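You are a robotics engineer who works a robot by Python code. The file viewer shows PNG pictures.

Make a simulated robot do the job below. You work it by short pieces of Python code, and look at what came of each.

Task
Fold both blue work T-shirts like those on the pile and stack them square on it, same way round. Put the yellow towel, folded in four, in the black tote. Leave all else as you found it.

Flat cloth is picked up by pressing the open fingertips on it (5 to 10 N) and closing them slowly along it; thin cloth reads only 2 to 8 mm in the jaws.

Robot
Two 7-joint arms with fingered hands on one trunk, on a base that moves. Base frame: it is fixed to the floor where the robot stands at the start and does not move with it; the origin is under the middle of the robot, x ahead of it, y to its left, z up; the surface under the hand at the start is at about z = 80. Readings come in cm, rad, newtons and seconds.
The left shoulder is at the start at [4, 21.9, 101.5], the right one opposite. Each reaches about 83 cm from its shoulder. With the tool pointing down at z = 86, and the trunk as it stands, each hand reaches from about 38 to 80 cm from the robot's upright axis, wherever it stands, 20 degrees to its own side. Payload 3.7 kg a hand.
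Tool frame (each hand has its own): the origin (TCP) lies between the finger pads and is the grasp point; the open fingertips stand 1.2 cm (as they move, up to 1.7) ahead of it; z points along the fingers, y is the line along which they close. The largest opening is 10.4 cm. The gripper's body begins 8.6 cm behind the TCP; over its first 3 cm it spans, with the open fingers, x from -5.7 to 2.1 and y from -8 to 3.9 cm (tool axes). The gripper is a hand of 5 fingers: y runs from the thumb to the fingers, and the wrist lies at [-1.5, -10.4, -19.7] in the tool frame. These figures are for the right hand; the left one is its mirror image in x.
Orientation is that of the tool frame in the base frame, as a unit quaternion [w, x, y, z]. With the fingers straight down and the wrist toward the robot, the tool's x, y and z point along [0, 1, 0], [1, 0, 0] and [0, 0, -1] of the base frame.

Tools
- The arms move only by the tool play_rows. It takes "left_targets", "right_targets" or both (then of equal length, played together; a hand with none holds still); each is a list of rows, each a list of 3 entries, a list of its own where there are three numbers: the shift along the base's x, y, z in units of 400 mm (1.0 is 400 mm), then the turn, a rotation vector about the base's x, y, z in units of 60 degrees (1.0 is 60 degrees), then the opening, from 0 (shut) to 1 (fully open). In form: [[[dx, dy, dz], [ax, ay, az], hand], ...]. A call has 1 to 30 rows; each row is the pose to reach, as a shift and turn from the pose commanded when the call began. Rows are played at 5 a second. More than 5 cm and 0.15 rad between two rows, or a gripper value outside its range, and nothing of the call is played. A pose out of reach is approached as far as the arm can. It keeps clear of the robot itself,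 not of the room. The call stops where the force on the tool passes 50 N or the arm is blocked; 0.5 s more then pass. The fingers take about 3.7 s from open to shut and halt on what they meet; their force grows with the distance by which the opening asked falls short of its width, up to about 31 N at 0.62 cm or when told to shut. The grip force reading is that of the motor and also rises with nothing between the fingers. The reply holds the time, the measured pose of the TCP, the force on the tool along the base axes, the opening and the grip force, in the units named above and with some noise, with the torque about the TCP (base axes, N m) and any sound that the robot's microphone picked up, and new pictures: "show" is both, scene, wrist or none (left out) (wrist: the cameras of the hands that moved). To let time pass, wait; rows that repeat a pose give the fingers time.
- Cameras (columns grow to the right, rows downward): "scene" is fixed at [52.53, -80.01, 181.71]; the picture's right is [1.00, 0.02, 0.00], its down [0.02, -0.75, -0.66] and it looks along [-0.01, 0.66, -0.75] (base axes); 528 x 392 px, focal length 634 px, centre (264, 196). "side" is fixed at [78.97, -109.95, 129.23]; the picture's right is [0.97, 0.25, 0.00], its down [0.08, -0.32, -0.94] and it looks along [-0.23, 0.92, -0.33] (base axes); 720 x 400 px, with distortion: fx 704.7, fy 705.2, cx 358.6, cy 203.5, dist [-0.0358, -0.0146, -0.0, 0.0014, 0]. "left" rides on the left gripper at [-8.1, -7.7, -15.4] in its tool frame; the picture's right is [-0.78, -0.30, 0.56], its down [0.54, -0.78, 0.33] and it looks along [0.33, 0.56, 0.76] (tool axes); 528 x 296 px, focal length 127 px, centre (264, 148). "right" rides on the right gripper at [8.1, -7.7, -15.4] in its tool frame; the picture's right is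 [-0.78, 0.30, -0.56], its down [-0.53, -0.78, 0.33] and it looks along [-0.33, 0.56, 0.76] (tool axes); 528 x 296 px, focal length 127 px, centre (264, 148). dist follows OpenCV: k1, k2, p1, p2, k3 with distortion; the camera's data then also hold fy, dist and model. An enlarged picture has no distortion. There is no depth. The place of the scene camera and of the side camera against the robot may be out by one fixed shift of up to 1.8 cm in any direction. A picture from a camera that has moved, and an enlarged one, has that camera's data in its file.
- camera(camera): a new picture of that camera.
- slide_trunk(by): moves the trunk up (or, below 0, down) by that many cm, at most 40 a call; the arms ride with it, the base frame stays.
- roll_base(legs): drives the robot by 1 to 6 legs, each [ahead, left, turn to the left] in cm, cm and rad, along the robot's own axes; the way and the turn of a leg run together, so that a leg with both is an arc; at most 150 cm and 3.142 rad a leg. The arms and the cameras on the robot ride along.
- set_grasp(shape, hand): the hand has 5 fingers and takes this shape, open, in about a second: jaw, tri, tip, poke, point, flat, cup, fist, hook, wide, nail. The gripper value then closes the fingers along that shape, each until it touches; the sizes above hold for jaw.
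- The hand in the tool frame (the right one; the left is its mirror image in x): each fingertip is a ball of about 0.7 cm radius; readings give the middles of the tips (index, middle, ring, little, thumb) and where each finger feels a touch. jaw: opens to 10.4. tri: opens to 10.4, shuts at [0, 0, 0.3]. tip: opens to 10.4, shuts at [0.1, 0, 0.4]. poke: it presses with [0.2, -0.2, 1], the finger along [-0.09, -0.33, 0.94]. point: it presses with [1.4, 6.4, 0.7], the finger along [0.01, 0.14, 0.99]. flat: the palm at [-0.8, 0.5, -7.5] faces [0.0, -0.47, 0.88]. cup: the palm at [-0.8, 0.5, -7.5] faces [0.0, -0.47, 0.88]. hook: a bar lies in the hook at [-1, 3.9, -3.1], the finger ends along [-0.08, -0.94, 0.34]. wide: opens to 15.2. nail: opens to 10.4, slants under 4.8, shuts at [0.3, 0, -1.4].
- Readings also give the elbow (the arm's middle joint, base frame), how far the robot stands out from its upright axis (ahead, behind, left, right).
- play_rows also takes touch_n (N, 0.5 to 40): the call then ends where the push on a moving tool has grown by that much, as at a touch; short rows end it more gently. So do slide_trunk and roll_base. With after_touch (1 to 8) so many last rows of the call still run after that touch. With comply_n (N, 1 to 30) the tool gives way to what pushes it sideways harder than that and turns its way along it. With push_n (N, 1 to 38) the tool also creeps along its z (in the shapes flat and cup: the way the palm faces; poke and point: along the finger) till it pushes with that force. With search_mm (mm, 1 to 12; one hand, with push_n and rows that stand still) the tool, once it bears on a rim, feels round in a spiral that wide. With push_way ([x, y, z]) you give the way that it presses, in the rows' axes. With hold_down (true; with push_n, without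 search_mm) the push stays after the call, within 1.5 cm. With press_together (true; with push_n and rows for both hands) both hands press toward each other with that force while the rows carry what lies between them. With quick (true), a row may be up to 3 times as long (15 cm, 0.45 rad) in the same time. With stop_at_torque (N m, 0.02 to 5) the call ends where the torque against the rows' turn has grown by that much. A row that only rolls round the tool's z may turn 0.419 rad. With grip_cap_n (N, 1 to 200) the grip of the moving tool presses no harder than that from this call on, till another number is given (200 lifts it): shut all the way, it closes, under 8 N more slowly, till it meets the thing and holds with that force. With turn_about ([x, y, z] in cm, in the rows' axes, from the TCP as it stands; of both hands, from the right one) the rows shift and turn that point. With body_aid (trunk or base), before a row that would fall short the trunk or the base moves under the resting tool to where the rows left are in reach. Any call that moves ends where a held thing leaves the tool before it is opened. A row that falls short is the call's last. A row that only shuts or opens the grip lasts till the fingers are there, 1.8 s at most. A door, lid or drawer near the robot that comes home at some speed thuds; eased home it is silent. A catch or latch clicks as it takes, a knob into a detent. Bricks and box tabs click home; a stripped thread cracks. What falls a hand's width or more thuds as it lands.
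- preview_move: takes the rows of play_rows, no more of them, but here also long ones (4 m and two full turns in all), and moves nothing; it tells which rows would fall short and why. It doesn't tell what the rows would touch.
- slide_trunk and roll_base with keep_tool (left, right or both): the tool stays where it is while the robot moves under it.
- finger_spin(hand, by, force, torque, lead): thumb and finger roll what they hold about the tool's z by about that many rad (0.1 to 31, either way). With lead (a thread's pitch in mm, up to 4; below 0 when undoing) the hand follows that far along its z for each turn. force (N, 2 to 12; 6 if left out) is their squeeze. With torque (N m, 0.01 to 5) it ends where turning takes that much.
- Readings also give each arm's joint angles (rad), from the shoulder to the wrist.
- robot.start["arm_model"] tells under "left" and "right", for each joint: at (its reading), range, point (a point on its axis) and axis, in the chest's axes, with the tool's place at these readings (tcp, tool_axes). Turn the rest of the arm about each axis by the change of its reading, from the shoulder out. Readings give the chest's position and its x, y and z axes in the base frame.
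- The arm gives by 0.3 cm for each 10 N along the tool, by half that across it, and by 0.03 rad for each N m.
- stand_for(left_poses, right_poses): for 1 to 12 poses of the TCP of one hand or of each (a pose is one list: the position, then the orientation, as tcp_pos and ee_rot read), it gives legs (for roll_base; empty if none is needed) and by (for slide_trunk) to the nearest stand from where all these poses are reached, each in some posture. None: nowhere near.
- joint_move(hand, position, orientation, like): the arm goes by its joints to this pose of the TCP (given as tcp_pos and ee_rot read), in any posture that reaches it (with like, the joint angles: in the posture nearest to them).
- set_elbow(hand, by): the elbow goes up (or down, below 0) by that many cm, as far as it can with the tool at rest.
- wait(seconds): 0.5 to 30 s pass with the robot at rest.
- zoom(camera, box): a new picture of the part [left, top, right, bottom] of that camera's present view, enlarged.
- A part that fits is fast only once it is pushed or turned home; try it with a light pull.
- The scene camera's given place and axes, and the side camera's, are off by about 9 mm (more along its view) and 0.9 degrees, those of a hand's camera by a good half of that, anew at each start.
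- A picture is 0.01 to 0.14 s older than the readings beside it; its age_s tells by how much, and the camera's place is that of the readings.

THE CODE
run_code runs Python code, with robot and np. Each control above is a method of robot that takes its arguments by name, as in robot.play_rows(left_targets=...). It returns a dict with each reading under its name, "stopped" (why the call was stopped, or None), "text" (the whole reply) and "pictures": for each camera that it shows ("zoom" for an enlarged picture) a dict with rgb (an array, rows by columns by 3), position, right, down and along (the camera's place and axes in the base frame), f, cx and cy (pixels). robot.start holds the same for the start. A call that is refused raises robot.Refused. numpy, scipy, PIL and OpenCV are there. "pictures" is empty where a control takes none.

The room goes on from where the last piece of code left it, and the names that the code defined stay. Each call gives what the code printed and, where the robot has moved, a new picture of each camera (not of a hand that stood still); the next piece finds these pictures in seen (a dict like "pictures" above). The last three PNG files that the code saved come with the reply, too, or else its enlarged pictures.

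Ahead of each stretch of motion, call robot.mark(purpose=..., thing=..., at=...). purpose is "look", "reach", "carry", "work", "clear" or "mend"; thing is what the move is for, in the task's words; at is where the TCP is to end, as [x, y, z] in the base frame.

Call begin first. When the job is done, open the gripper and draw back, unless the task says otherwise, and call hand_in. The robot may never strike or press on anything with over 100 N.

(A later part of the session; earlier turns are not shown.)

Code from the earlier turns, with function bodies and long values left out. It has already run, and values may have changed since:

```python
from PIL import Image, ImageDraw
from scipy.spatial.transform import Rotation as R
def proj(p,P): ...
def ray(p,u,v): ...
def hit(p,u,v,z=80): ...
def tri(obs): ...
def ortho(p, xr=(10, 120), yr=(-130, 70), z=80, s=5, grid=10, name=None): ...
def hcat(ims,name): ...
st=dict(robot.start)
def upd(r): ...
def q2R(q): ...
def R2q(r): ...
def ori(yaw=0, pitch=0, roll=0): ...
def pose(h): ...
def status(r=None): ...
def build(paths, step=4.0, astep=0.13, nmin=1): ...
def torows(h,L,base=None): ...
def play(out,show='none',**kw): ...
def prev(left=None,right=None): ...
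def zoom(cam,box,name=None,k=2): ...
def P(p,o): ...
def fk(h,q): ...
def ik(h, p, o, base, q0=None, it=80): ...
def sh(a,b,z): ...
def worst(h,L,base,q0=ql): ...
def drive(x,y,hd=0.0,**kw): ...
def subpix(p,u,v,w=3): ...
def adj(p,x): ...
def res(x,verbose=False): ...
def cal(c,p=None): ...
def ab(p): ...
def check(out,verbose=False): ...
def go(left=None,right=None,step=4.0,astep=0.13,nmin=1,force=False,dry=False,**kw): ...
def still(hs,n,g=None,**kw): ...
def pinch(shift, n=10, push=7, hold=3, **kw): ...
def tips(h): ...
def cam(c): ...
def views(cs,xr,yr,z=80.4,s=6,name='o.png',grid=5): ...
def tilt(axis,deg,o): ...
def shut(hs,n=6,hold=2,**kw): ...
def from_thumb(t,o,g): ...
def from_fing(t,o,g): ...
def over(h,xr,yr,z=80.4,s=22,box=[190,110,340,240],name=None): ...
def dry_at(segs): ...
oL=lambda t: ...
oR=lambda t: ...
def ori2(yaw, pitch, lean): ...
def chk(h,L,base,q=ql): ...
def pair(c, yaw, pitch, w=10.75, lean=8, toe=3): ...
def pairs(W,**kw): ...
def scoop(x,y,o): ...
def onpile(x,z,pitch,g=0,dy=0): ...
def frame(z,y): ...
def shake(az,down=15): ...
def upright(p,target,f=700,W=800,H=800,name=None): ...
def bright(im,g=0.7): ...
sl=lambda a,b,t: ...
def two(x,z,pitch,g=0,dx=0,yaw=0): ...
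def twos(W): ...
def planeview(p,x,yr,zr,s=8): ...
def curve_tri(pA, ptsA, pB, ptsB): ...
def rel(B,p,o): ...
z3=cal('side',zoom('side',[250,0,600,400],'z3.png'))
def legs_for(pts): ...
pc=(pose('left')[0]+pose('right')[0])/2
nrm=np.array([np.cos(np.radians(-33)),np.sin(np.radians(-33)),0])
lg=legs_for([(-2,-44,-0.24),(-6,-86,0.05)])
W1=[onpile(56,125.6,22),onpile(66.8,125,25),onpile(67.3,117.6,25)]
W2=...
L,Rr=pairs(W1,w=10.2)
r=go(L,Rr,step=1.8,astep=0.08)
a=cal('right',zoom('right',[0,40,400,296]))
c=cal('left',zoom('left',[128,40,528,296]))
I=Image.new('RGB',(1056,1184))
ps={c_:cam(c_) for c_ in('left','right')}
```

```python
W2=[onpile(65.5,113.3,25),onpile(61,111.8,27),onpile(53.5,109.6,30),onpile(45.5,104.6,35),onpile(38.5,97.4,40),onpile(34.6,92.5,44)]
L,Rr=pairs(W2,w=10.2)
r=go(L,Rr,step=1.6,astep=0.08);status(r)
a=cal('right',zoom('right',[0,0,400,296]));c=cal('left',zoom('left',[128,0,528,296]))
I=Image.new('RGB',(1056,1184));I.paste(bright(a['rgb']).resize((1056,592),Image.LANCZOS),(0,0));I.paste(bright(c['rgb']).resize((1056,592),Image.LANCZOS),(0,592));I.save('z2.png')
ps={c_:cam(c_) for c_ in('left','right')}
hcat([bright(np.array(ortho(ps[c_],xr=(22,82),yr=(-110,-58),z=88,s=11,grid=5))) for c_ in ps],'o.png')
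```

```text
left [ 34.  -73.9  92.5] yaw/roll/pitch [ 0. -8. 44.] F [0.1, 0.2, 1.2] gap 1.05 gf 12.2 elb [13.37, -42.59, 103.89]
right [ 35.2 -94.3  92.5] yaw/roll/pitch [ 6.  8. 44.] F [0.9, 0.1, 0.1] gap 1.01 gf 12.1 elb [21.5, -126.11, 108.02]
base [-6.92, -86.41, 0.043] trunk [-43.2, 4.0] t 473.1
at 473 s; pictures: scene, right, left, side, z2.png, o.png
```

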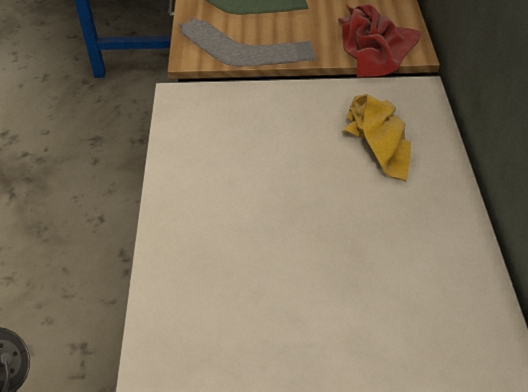

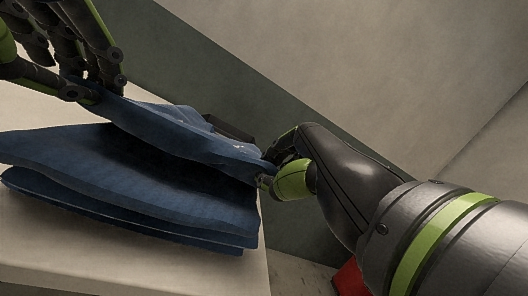

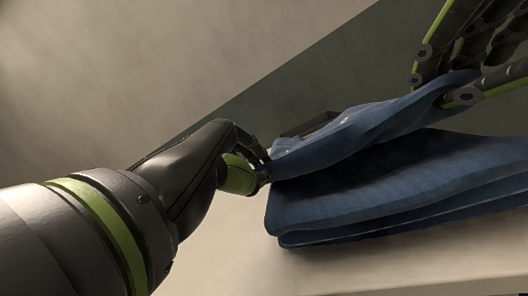

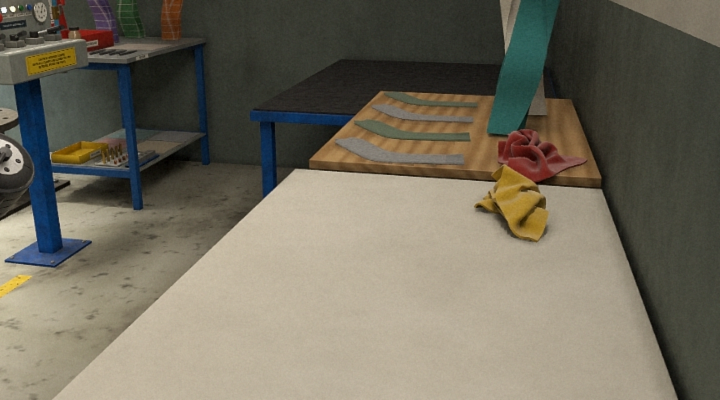

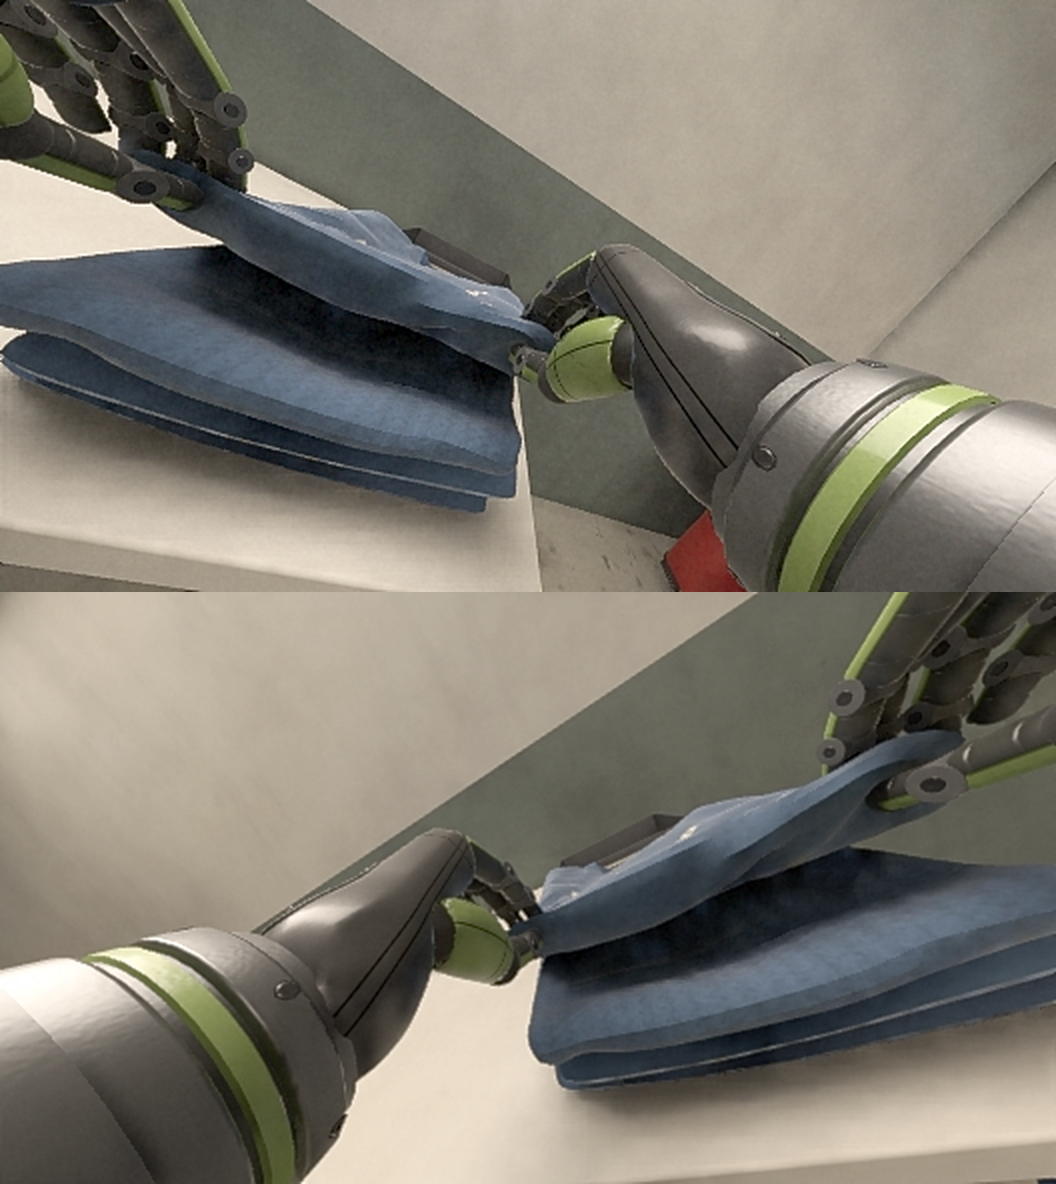

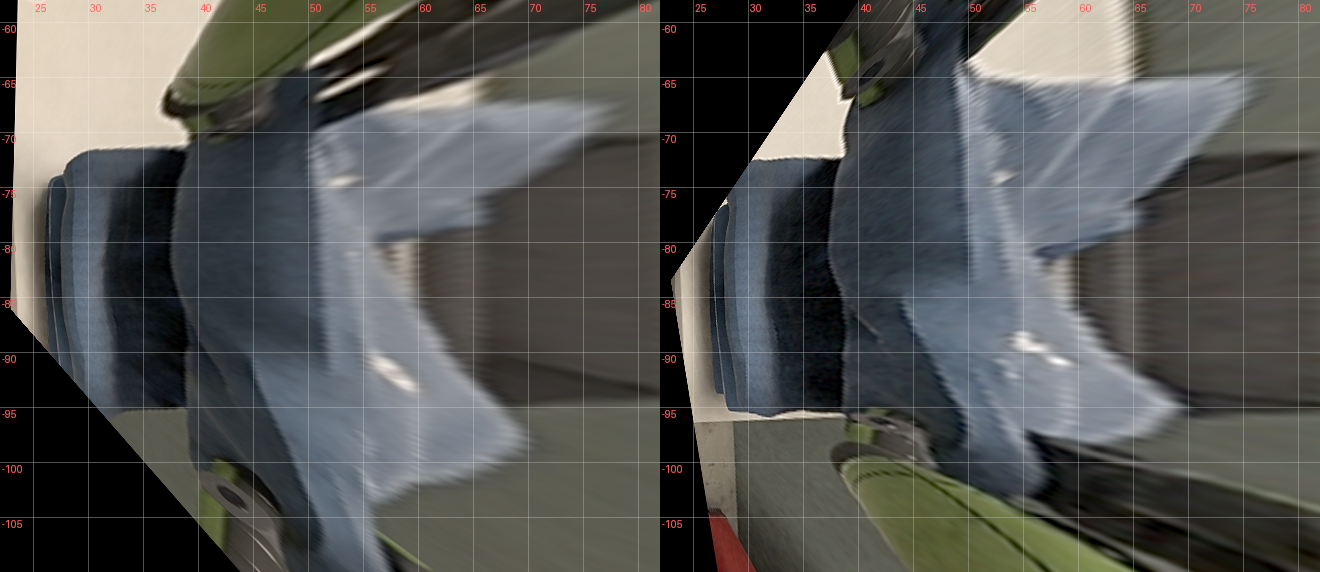

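```python
L,Rr=pairs([onpile(32.8,89.1,45)],w=10.2)
r=go(L,Rr,step=1.0);status(r)
robot.mark(purpose='clear',thing='second blue T-shirt, on the pile',at=[44,-62,106])
L,Rr=pairs([onpile(32.9,89.6,45,0.2),onpile(27.5,90.3,42,0.26)],w=10.2)
L+=[([28,-71,94],ori2(-25,30,8),0.3),([35,-68,98.5],ori2(-25,15,4),0.3),([44,-64,106],ori(-15),0.3)]
Rr+=[([29,-97,94],ori2(30,30,-8),0.3),([36,-98,98.5],ori2(25,15,-4),0.3),([44,-100,106],ori(15),0.3)]
print(go(L,Rr,dry=True))
```

```text
left [ 32.2 -73.9  89.1] yaw/roll/pitch [ 1. -8. 45.] F [0.3, 0.2, 1.3] gap 1.05 gf 11.9 elb [12.6, -43.28, 102.2]
right [ 33.4 -94.3  89.1] yaw/roll/pitch [ 7.  8. 45.] F [1.5, -0.2, 0.3] gap 1.01 gf 11.9 elb [19.61, -126.0, 104.8]
base [-6.92, -86.41, 0.043] trunk [-43.2, 4.0] t 474.4
left hand would fall short: row 5, 6, 7, 8, 9, 10, 11, 12, 13, 14 (row 5: joint 4 at its end (1 is at the shoulder); short by 1.2 cm and 0.122 rad; another posture of the arm reaches the last pose; with body_aid the robot looks for a place from which the rows are in reach)
right hand would fall short: row 5, 6, 7, 8, 9, 10, 11, 12, 13, 14 (row 5: joint 4 at its end (1 is at the shoulder); short by 0.9 cm and 0.087 rad; another posture of the arm reaches the last pose; with body_aid the robot looks for a place from which the rows are in reach)
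False
at 475 s; pictures: scene, right, left, side
```

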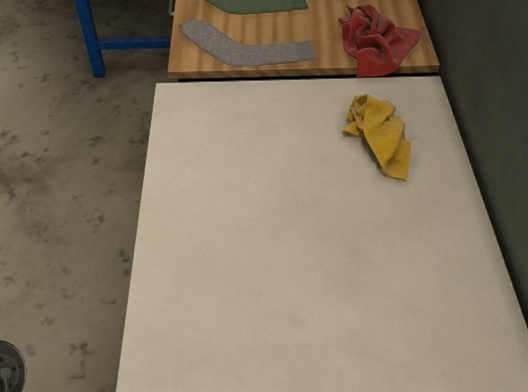

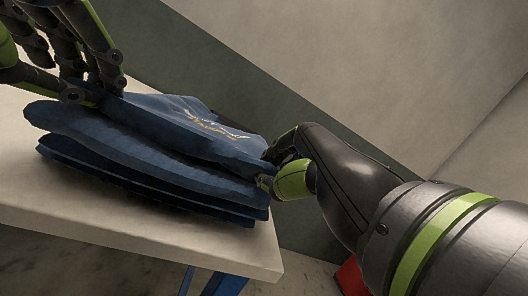

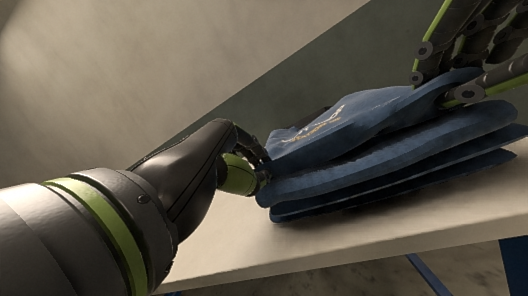

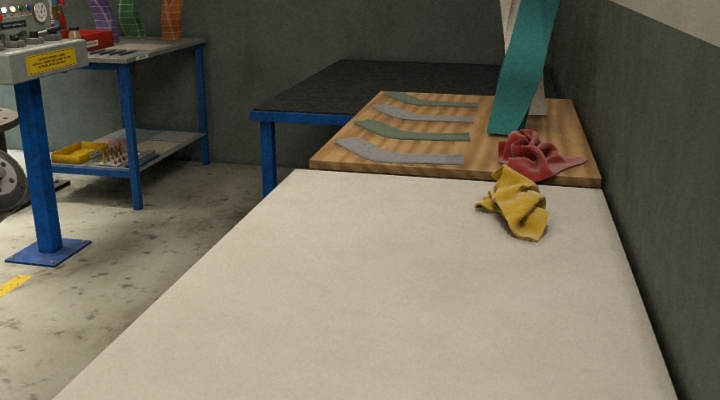

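```python
L,Rr=pairs([onpile(32.9,89.6,45,0.22),onpile(32.9,89.6,45,0.24)],w=10.2)
r=go(L,Rr,nmin=2);status(r)
r=drive(-17,-86.9,0.043);status(r)
L=[([24.5,-72,97],ori2(-8,30,8),0.3),([34,-68,106],ori2(-15,8,2),0.35),([42,-66,110],ori(-15,-5),0.4)]
Rr=[([25.5,-96,97],ori2(14,30,-8),0.3),([35,-98,106],ori2(18,8,-2),0.35),([42,-99,110],ori(15,-5),0.4)]
print(go(L,Rr,dry=True))
a=cal('right',zoom('right',[0,40,330,296]));c=cal('left',zoom('left',[200,40,528,296]))
I=Image.new('RGB',(1056,1184));I.paste(bright(a['rgb']).resize((1056,592),Image.LANCZOS),(0,0));I.paste(bright(c['rgb']).resize((1056,592),Image.LANCZOS),(0,592));I.save('z2.png')
```

```text
left [ 32.3 -73.9  89.6] yaw/roll/pitch [ 1. -8. 45.] F [0.0, 0.3, 1.1] gap 2.45 gf 0.1 elb [12.6, -43.12, 102.41]
right [ 33.5 -94.2  89.6] yaw/roll/pitch [ 7.  8. 45.] F [0.4, 0.0, 0.4] gap 2.66 gf 0.0 elb [19.69, -126.09, 104.88]
base [-6.93, -86.41, 0.043] trunk [-43.2, 4.0] t 480.5
left [ 22.2 -74.4  89.6] yaw/roll/pitch [ 1. -8. 45.] F [-0.2, 0.5, 1.3] gap 2.48 gf 0.1 elb [2.51, -43.7, 102.39]
right [ 23.4 -94.8  89.6] yaw/roll/pitch [ 7.  8. 45.] F [0.6, -0.1, 0.5] gap 2.66 gf 0.1 elb [9.6, -126.6, 104.9]
base [-17.2, -86.8, 0.045] trunk [-43.3, 3.9] t 482.3
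every row is in reach
True
at 482 s; pictures: scene, right, left, side, z2.png
```

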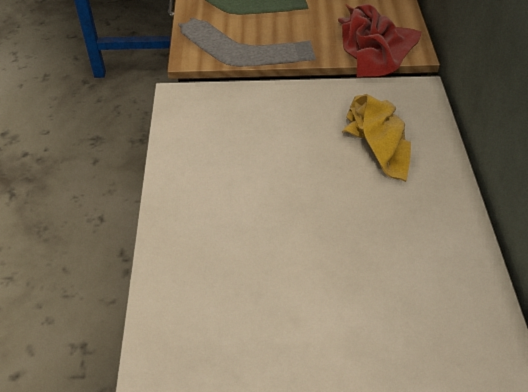

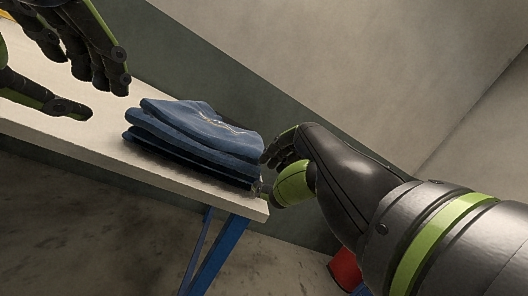

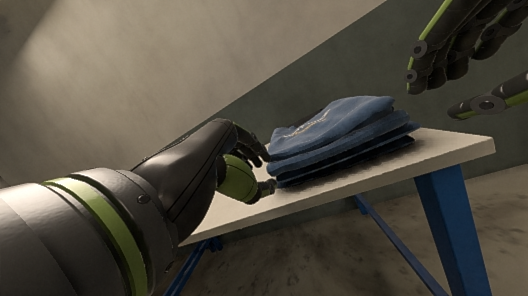

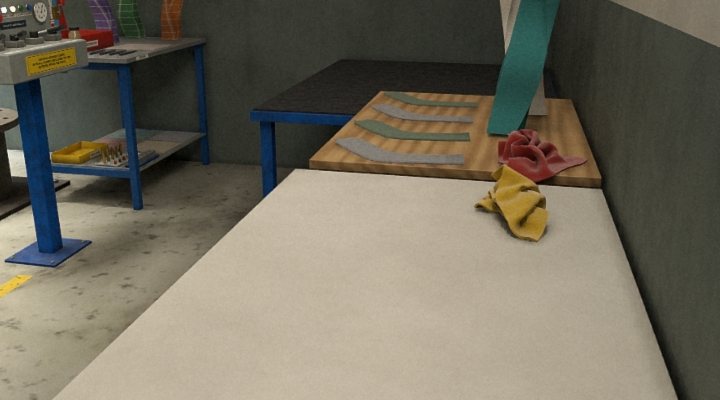

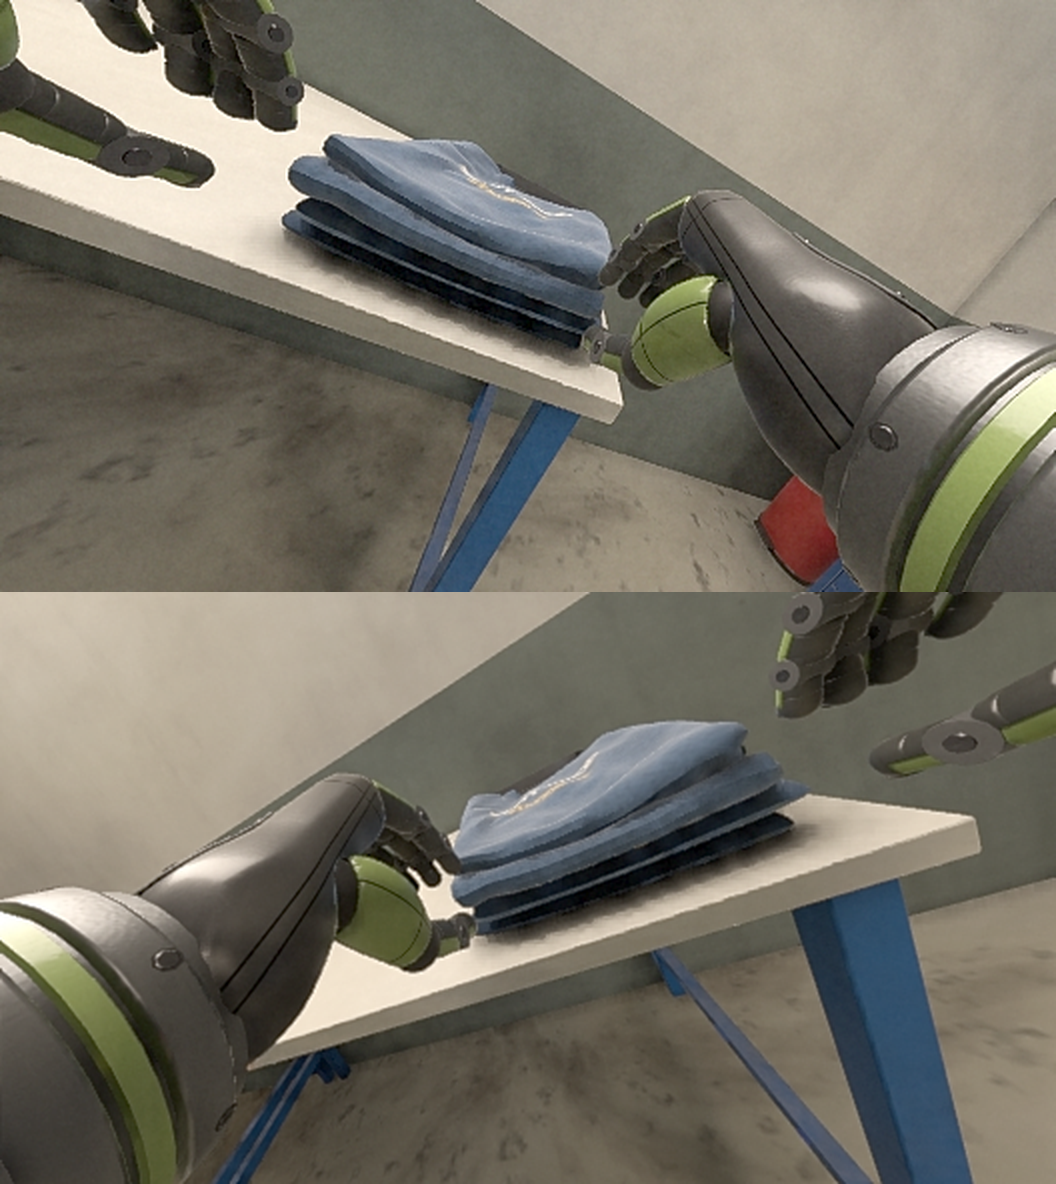

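```python
aF,cF=a,c
r=go(L,Rr,step=3.5,astep=0.13);status(r)
ps={c_:cam(c_) for c_ in('left','right')}
a=cal('right',zoom('right',[30,60,300,296]));c=cal('left',zoom('left',[228,60,498,296]))
I=Image.new('RGB',(1056,1184));I.paste(bright(a['rgb']).resize((1056,592),Image.LANCZOS),(0,0));I.paste(bright(c['rgb']).resize((1056,592),Image.LANCZOS),(0,592));I.save('z2.png')
hcat([bright(np.array(ortho(q,xr=(22,82),yr=(-110,-58),z=89,s=11,grid=5))) for q in (c,a)],'o.png')
```

```text
left [ 42.1 -66.  110. ] yaw/roll/pitch [-15.  -0.  -5.] F [0.2, 0.4, -0.3] gap 4.03 gf 0.0 elb [10.41, -45.1, 125.4]
right [ 42.1 -99.  109.8] yaw/roll/pitch [15. -0. -5.] F [0.6, -0.2, 0.5] gap 4.2 gf 0.1 elb [13.88, -124.39, 128.7]
base [-17.18, -86.8, 0.045] trunk [-43.3, 3.9] t 485.5
at 486 s; pictures: scene, right, left, side, z2.png, o.png
```

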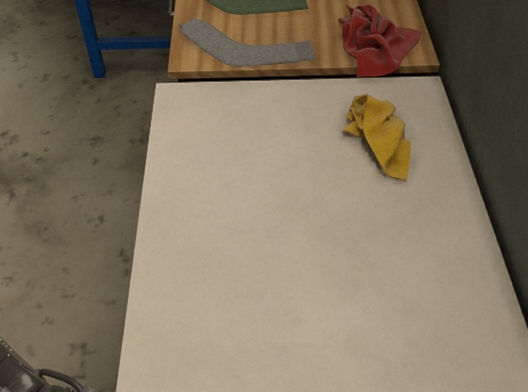

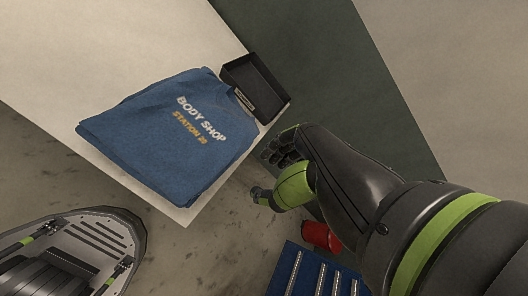

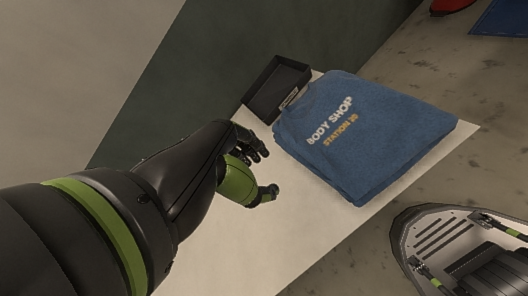

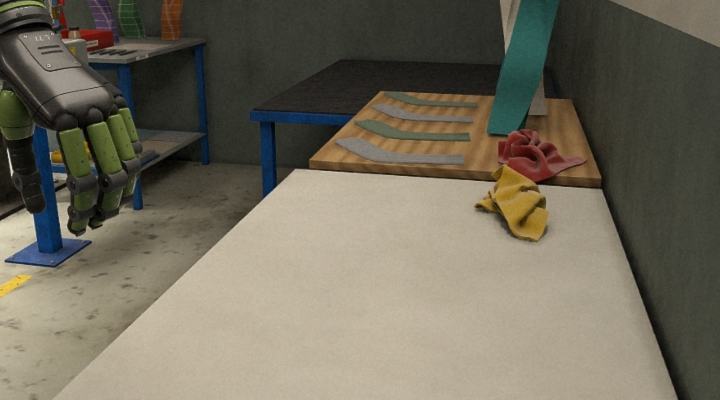

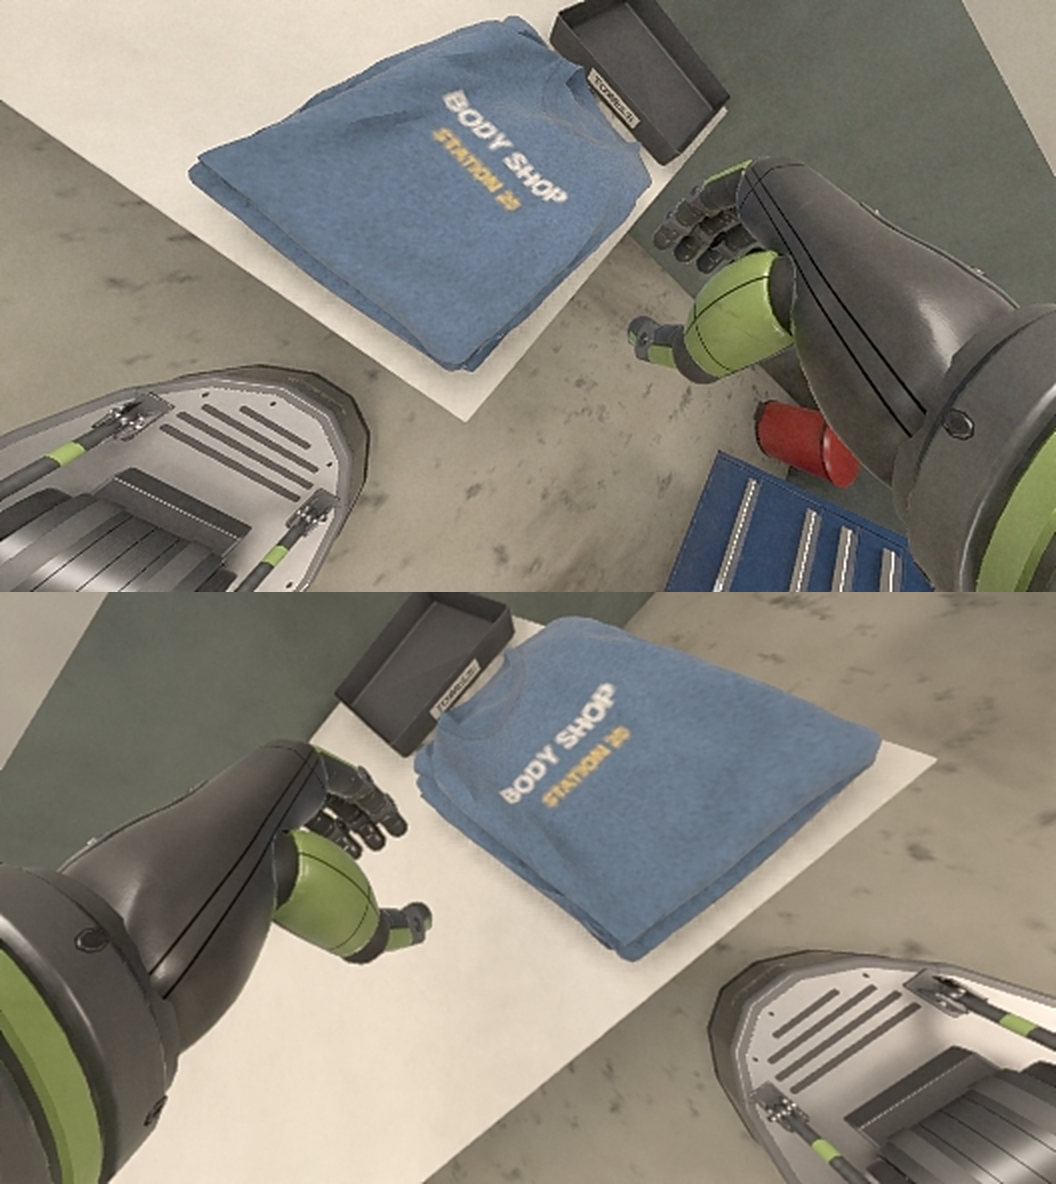

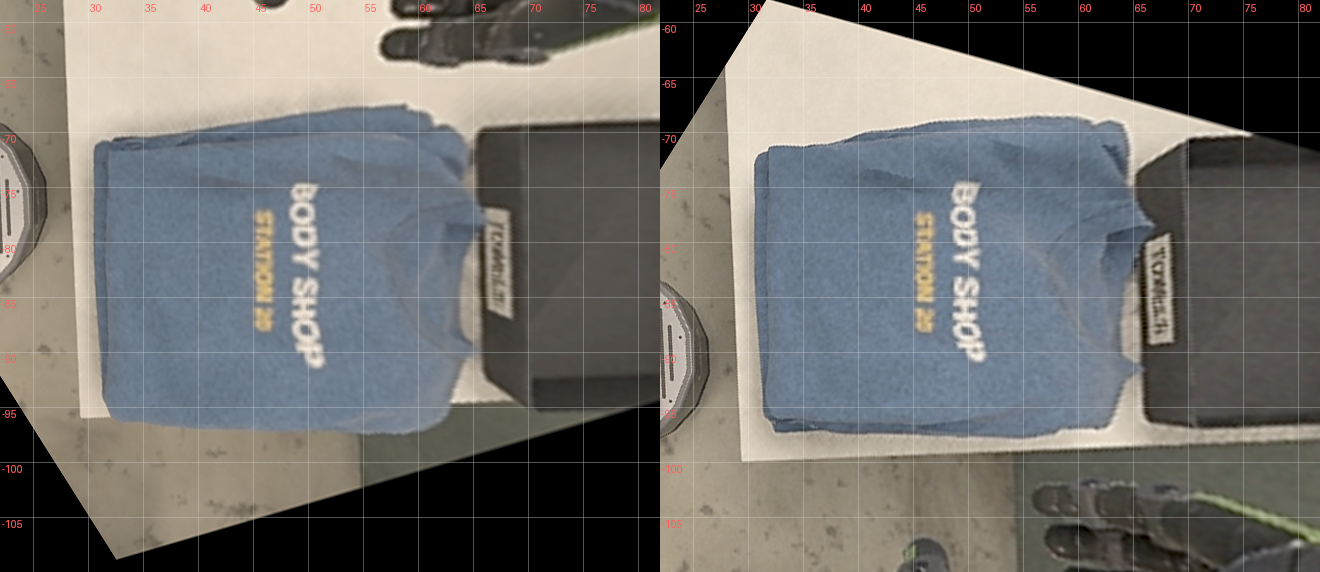

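```python
for nm,(u1,v1),(u2,v2) in (('B',(448,98),(506,797)),('P',(562,199),(609,687)),('corner L',(199,158),(618,946)),('corner R',(458,365),(881,737))):
    print(nm,tri([(a,u1/2,v1/2),(c,u2/2,(v2-592)/2)]))
t1=cal('scene',zoom('scene',[325,85,430,190],'z1.png'))
t2=cal('side',zoom('side',[455,155,575,250],'z2.png'))
```

```text
B (array([ 49.47967106, -74.86199563,  89.18655268]), [0.2845429300166546, 0.2845429300166501])
P (array([ 50.17048375, -90.55510281,  90.05030085]), [0.014021117140131989, 0.014021117140136742])
corner L (array([ 31.99826993, -71.29530029,  88.73925992]), [0.132408071999546, 0.1324080719995491])
corner R (array([ 32.20745752, -95.81374889,  89.31808064]), [0.0474345517054046, 0.04743455170542204])
at 486 s; pictures: z1.png, z2.png
```

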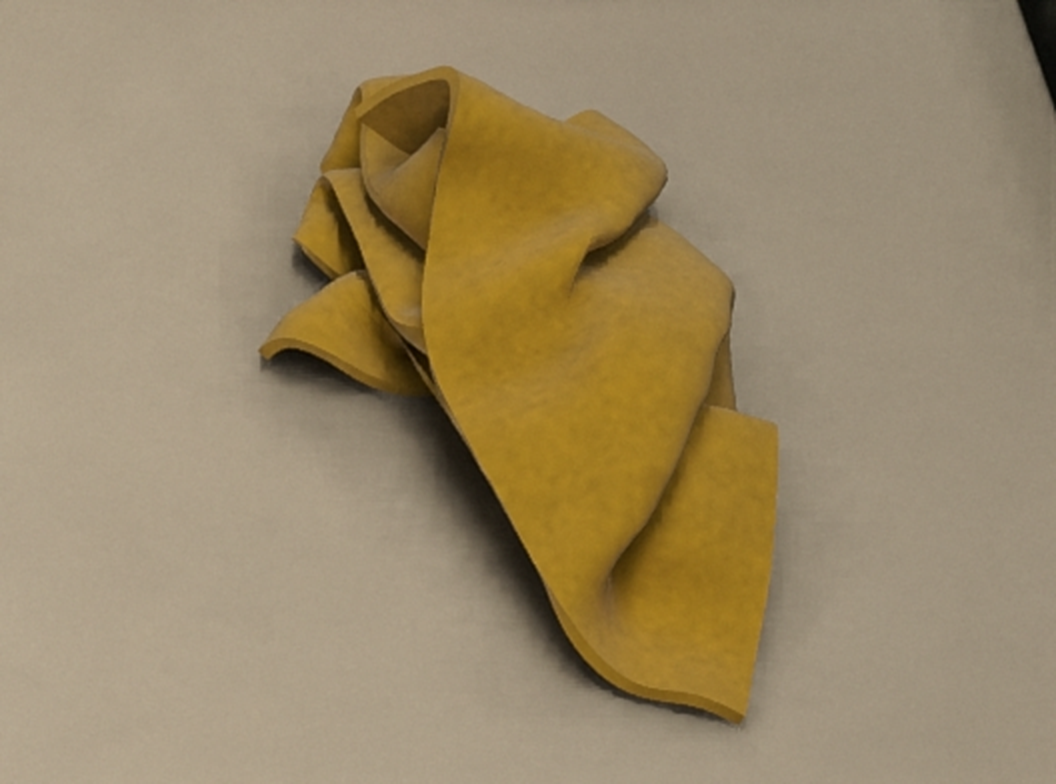

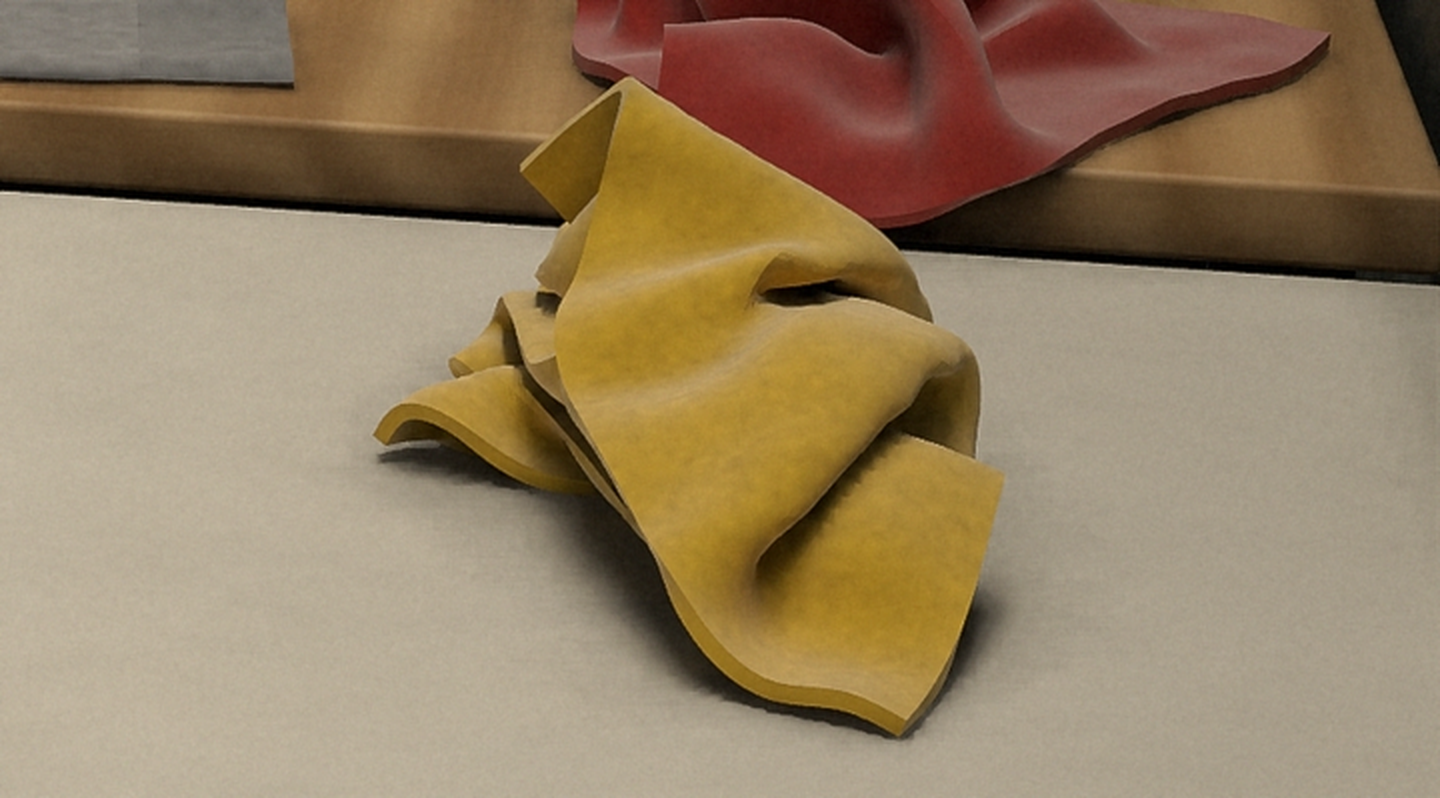

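```python
print('A',tri([(t1,745/2,713/2),(t2,905/2,722/2)]));print('B',tri([(t1,358/2,116/2),(t2,521/2,165/2)]));print('peak',tri([(t1,450/2,68/2),(t2,630/2,79/2)]));print('C',tri([(t1,261/2,351/2),(t2,375/2,434/2)]));print('D',tri([(t1,778/2,426/2),(t2,1005/2,476/2)]))
E1=[(745,713),(690,695),(630,680),(585,640),(545,580),(490,480),(440,390),(424,320),(430,230),(445,150),(458,90),(450,68),(400,88),(358,116)]
E2=[(905,722),(850,692),(780,686),(720,645),(670,570),(620,490),(575,410),(556,345),(575,270),(605,175),(622,100),(630,79),(570,120),(521,165)]
P=np.array([o[0] for o in curve_tri(t1,E1,t2,E2)]);print(P)
```

```text
A (array([80.87580359, 13.22683975, 80.41539403]), [0.0027717335274923434, 0.0027717335275099946])
B (array([70.5949388 , 32.54160104, 86.60397193]), [0.003388956986591117, 0.0033889569865875315])
peak (array([73.09321704, 31.67370959, 89.2460726 ]), [0.0495030689568382, 0.049503068956868145])
C (array([67.7842068 , 28.25968639, 80.71093852]), [0.016211923281751354, 0.016211923281768684])
D (array([82.68737051, 22.51321433, 83.04574013]), [0.010885425191191303, 0.010885425191171564])
[[80.9 13.2 80.4]
 [74.6 -2.7 98.3]
 [74.   0.8 95.1]
 [76.1 14.4 82.3]
 [75.  15.8 83.3]
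 [73.7 19.7 83.5]
 [72.7 23.9 83.3]
 [73.3 31.1 79.4]
 [76.2 48.  68.3]
 [72.4 27.3 89.7]
 [79.7 64.7 60.8]
 [73.1 31.9 89.1]
 [72.4 36.  84.9]
 [74.1 53.8 68.7]]
at 486 s; pictures: none, as the robot has not moved
```

```python
gA=ori(58,12);gB=shake(-5,35)
for B in ((14,3,0.3),(14,3,0.2),(16,5,0.25),(12,5,0.35)):
    print(B,dry_at([(B,[([66,33,95],shake(-5,35)),([72,32.6,86.3],gB),([68,32,105],sl(gB,ori(0,30),0.5)),([68,31,132],ori(np.degrees(B[2]),45))],[([78,13,92],gA),([80,15.5,81.5],gA),([76,10,105],ori(35,25)),([75,5,132],ori(np.degrees(B[2]),45))])]))
```

```text
every row is in reach
(14, 3, 0.3) True
every row is in reach
(14, 3, 0.2) True
every row is in reach
(16, 5, 0.25) True
every row is in reach
(12, 5, 0.35) True
at 486 s; pictures: scene, side
```

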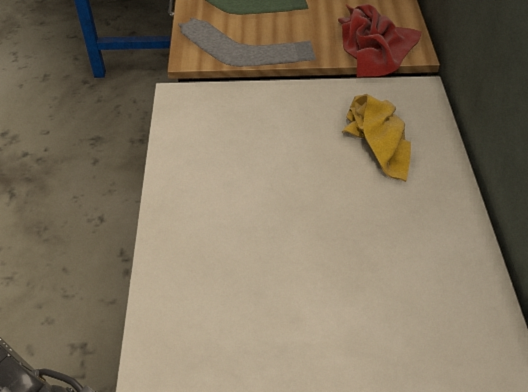

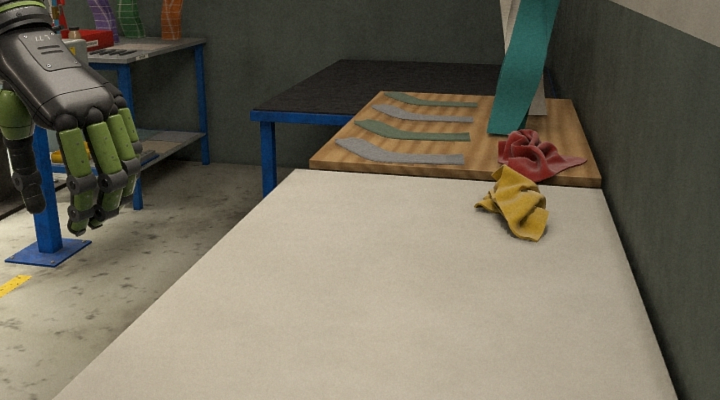

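```python
robot.mark(purpose='reach',thing='yellow towel, two corners of one edge',at=[72,32.6,86.3])
lg=legs_for([(-8,-45,0.12),(14,3,0.25)]);print(lg)
r=upd(robot.roll_base(legs=lg));status(r)
pl=cam('left');pr=cam('right')
def boxat(p,X,w,h):
    u,v=proj(p,np.array(X,float));u=min(max(u,w/2),528-w/2);v=min(max(v,h/2),296-h/2);return [int(u-w/2),int(v-h/2),int(u+w/2),int(v+h/2)]
c=cal('left',zoom('left',boxat(pl,[75,27,83],170,110)));a=cal('right',zoom('right',boxat(pr,[75,25,83],190,120)))
def two(a,c,name='z2.png'):
    I=Image.new('RGB',(1056,1184));I.paste(bright(a['rgb']).resize((1056,592),Image.LANCZOS),(0,0));I.paste(bright(c['rgb']).resize((1056,592),Image.LANCZOS),(0,592));I.save(name)
two(a,c)
```

```text
[[12.59631852124989, 40.91092669033273, 0.075], [30.475486411961512, 43.164504877853325, 0.13]]
left [ 67.9  35.4 110.1] yaw/roll/pitch [-3. -0. -5.] F [0.1, 0.7, -0.5] gap 4.03 gf 0.1 elb [32.69, 49.71, 125.5]
right [ 74.6   3.1 109.9] yaw/roll/pitch [27. -0. -5.] F [0.5, -0.1, 0.6] gap 4.2 gf 0.1 elb [52.2, -27.3, 128.8]
base [14.19, 3.3, 0.246] trunk [-43.3, 3.9] t 491.1
at 491 s; pictures: scene, right, left, side, z2.png
```

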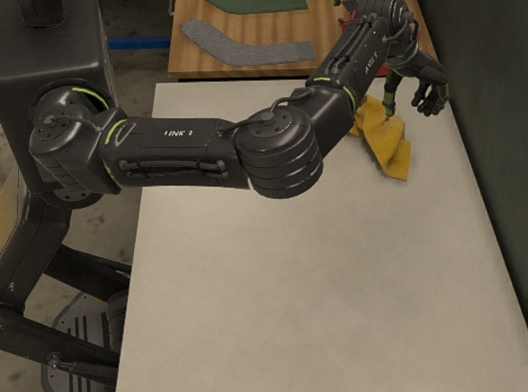

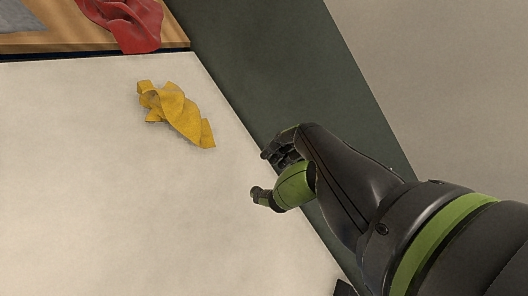

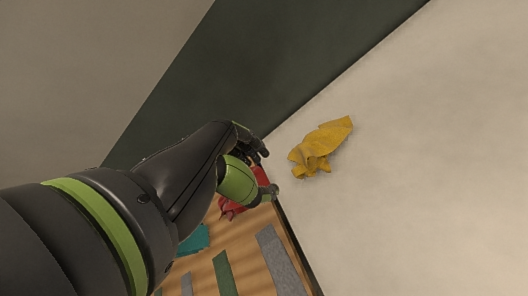

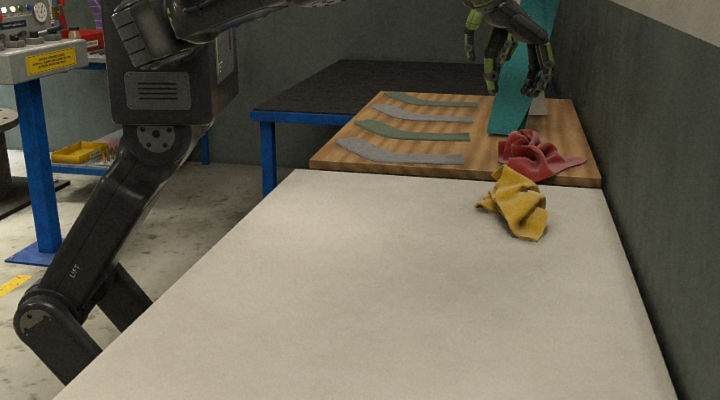

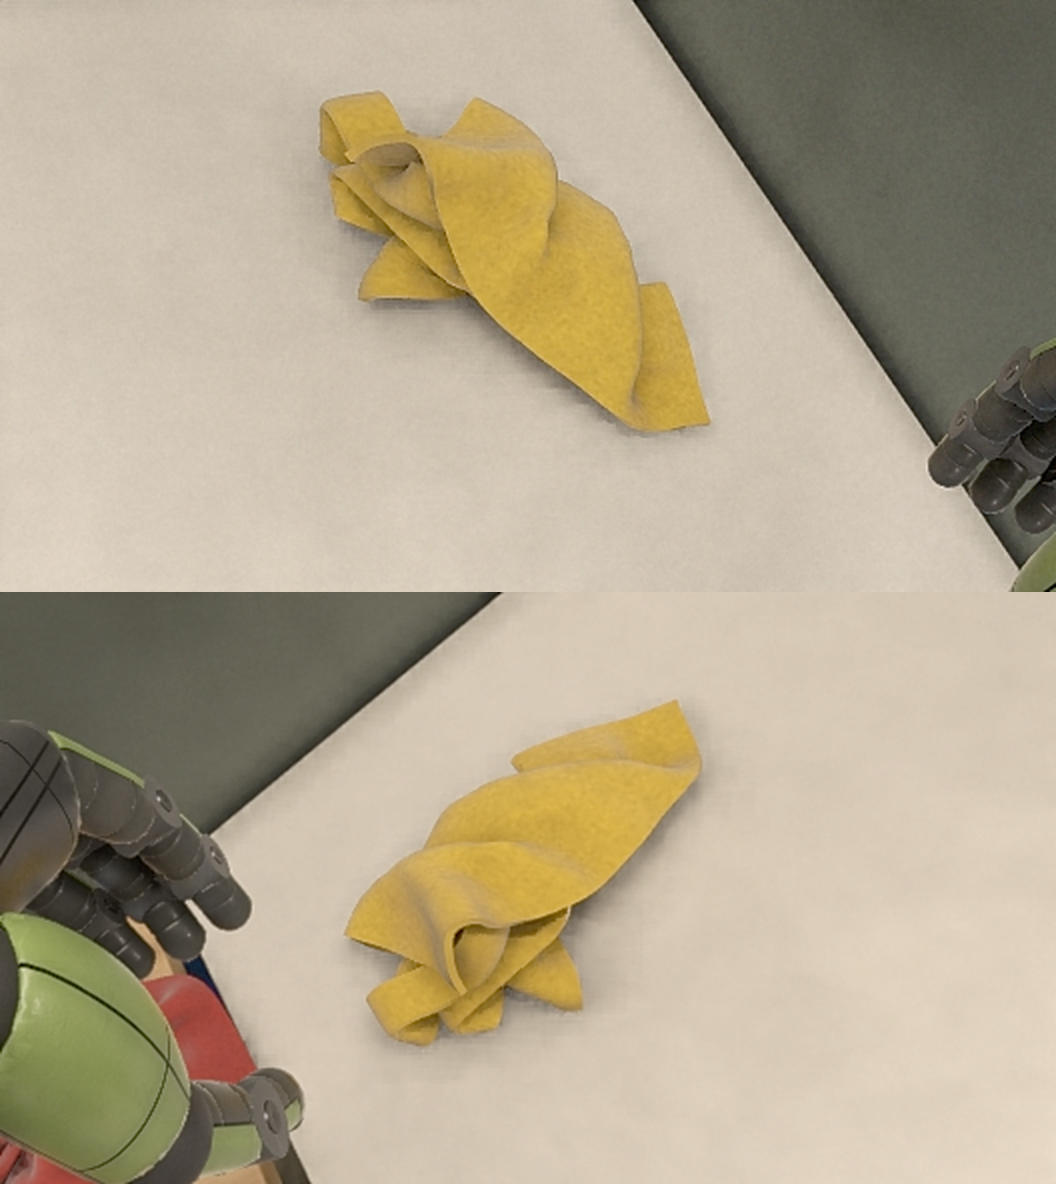

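```python
def T2(pa,pb): 
    X,e=tri([(a,pa[0]/2,pa[1]/2),(c,pb[0]/2,(pb[1]-592)/2)]);return np.round(X,1),round(e[0],2)
print('A',T2((708,422),(677,701)),'B',T2((347,155),(462,992)),'C',T2((361,298),(581,1008)),'D',T2((665,284),(513,762)),'E',T2((474,98),(346,935)),'peak',T2((420,146),(452,928)))
c2=cal('left',zoom('left',boxat(pl,[72,33,85],60,45)));a2=cal('right',zoom('right',boxat(pr,[79,16,82],80,50)))
two(a2,c2)
hcat([bright(np.array(ortho(q,xr=(62,90),yr=(8,44),z=81,s=22,grid=2))) for q in (a,c)],'o.png')
```

```text
A (array([80.6, 13.6, 81.2]), 0.06) B (array([70.8, 33.1, 87.2]), 0.01) C (array([68. , 28.7, 81.4]), 0.06) D (array([82.7, 23. , 83. ]), 0.12) E (array([79.1, 38.1, 83.1]), 0.02) peak (array([73.4, 31.4, 89.5]), 0.01)
at 491 s; pictures: z2.png, o.png
```

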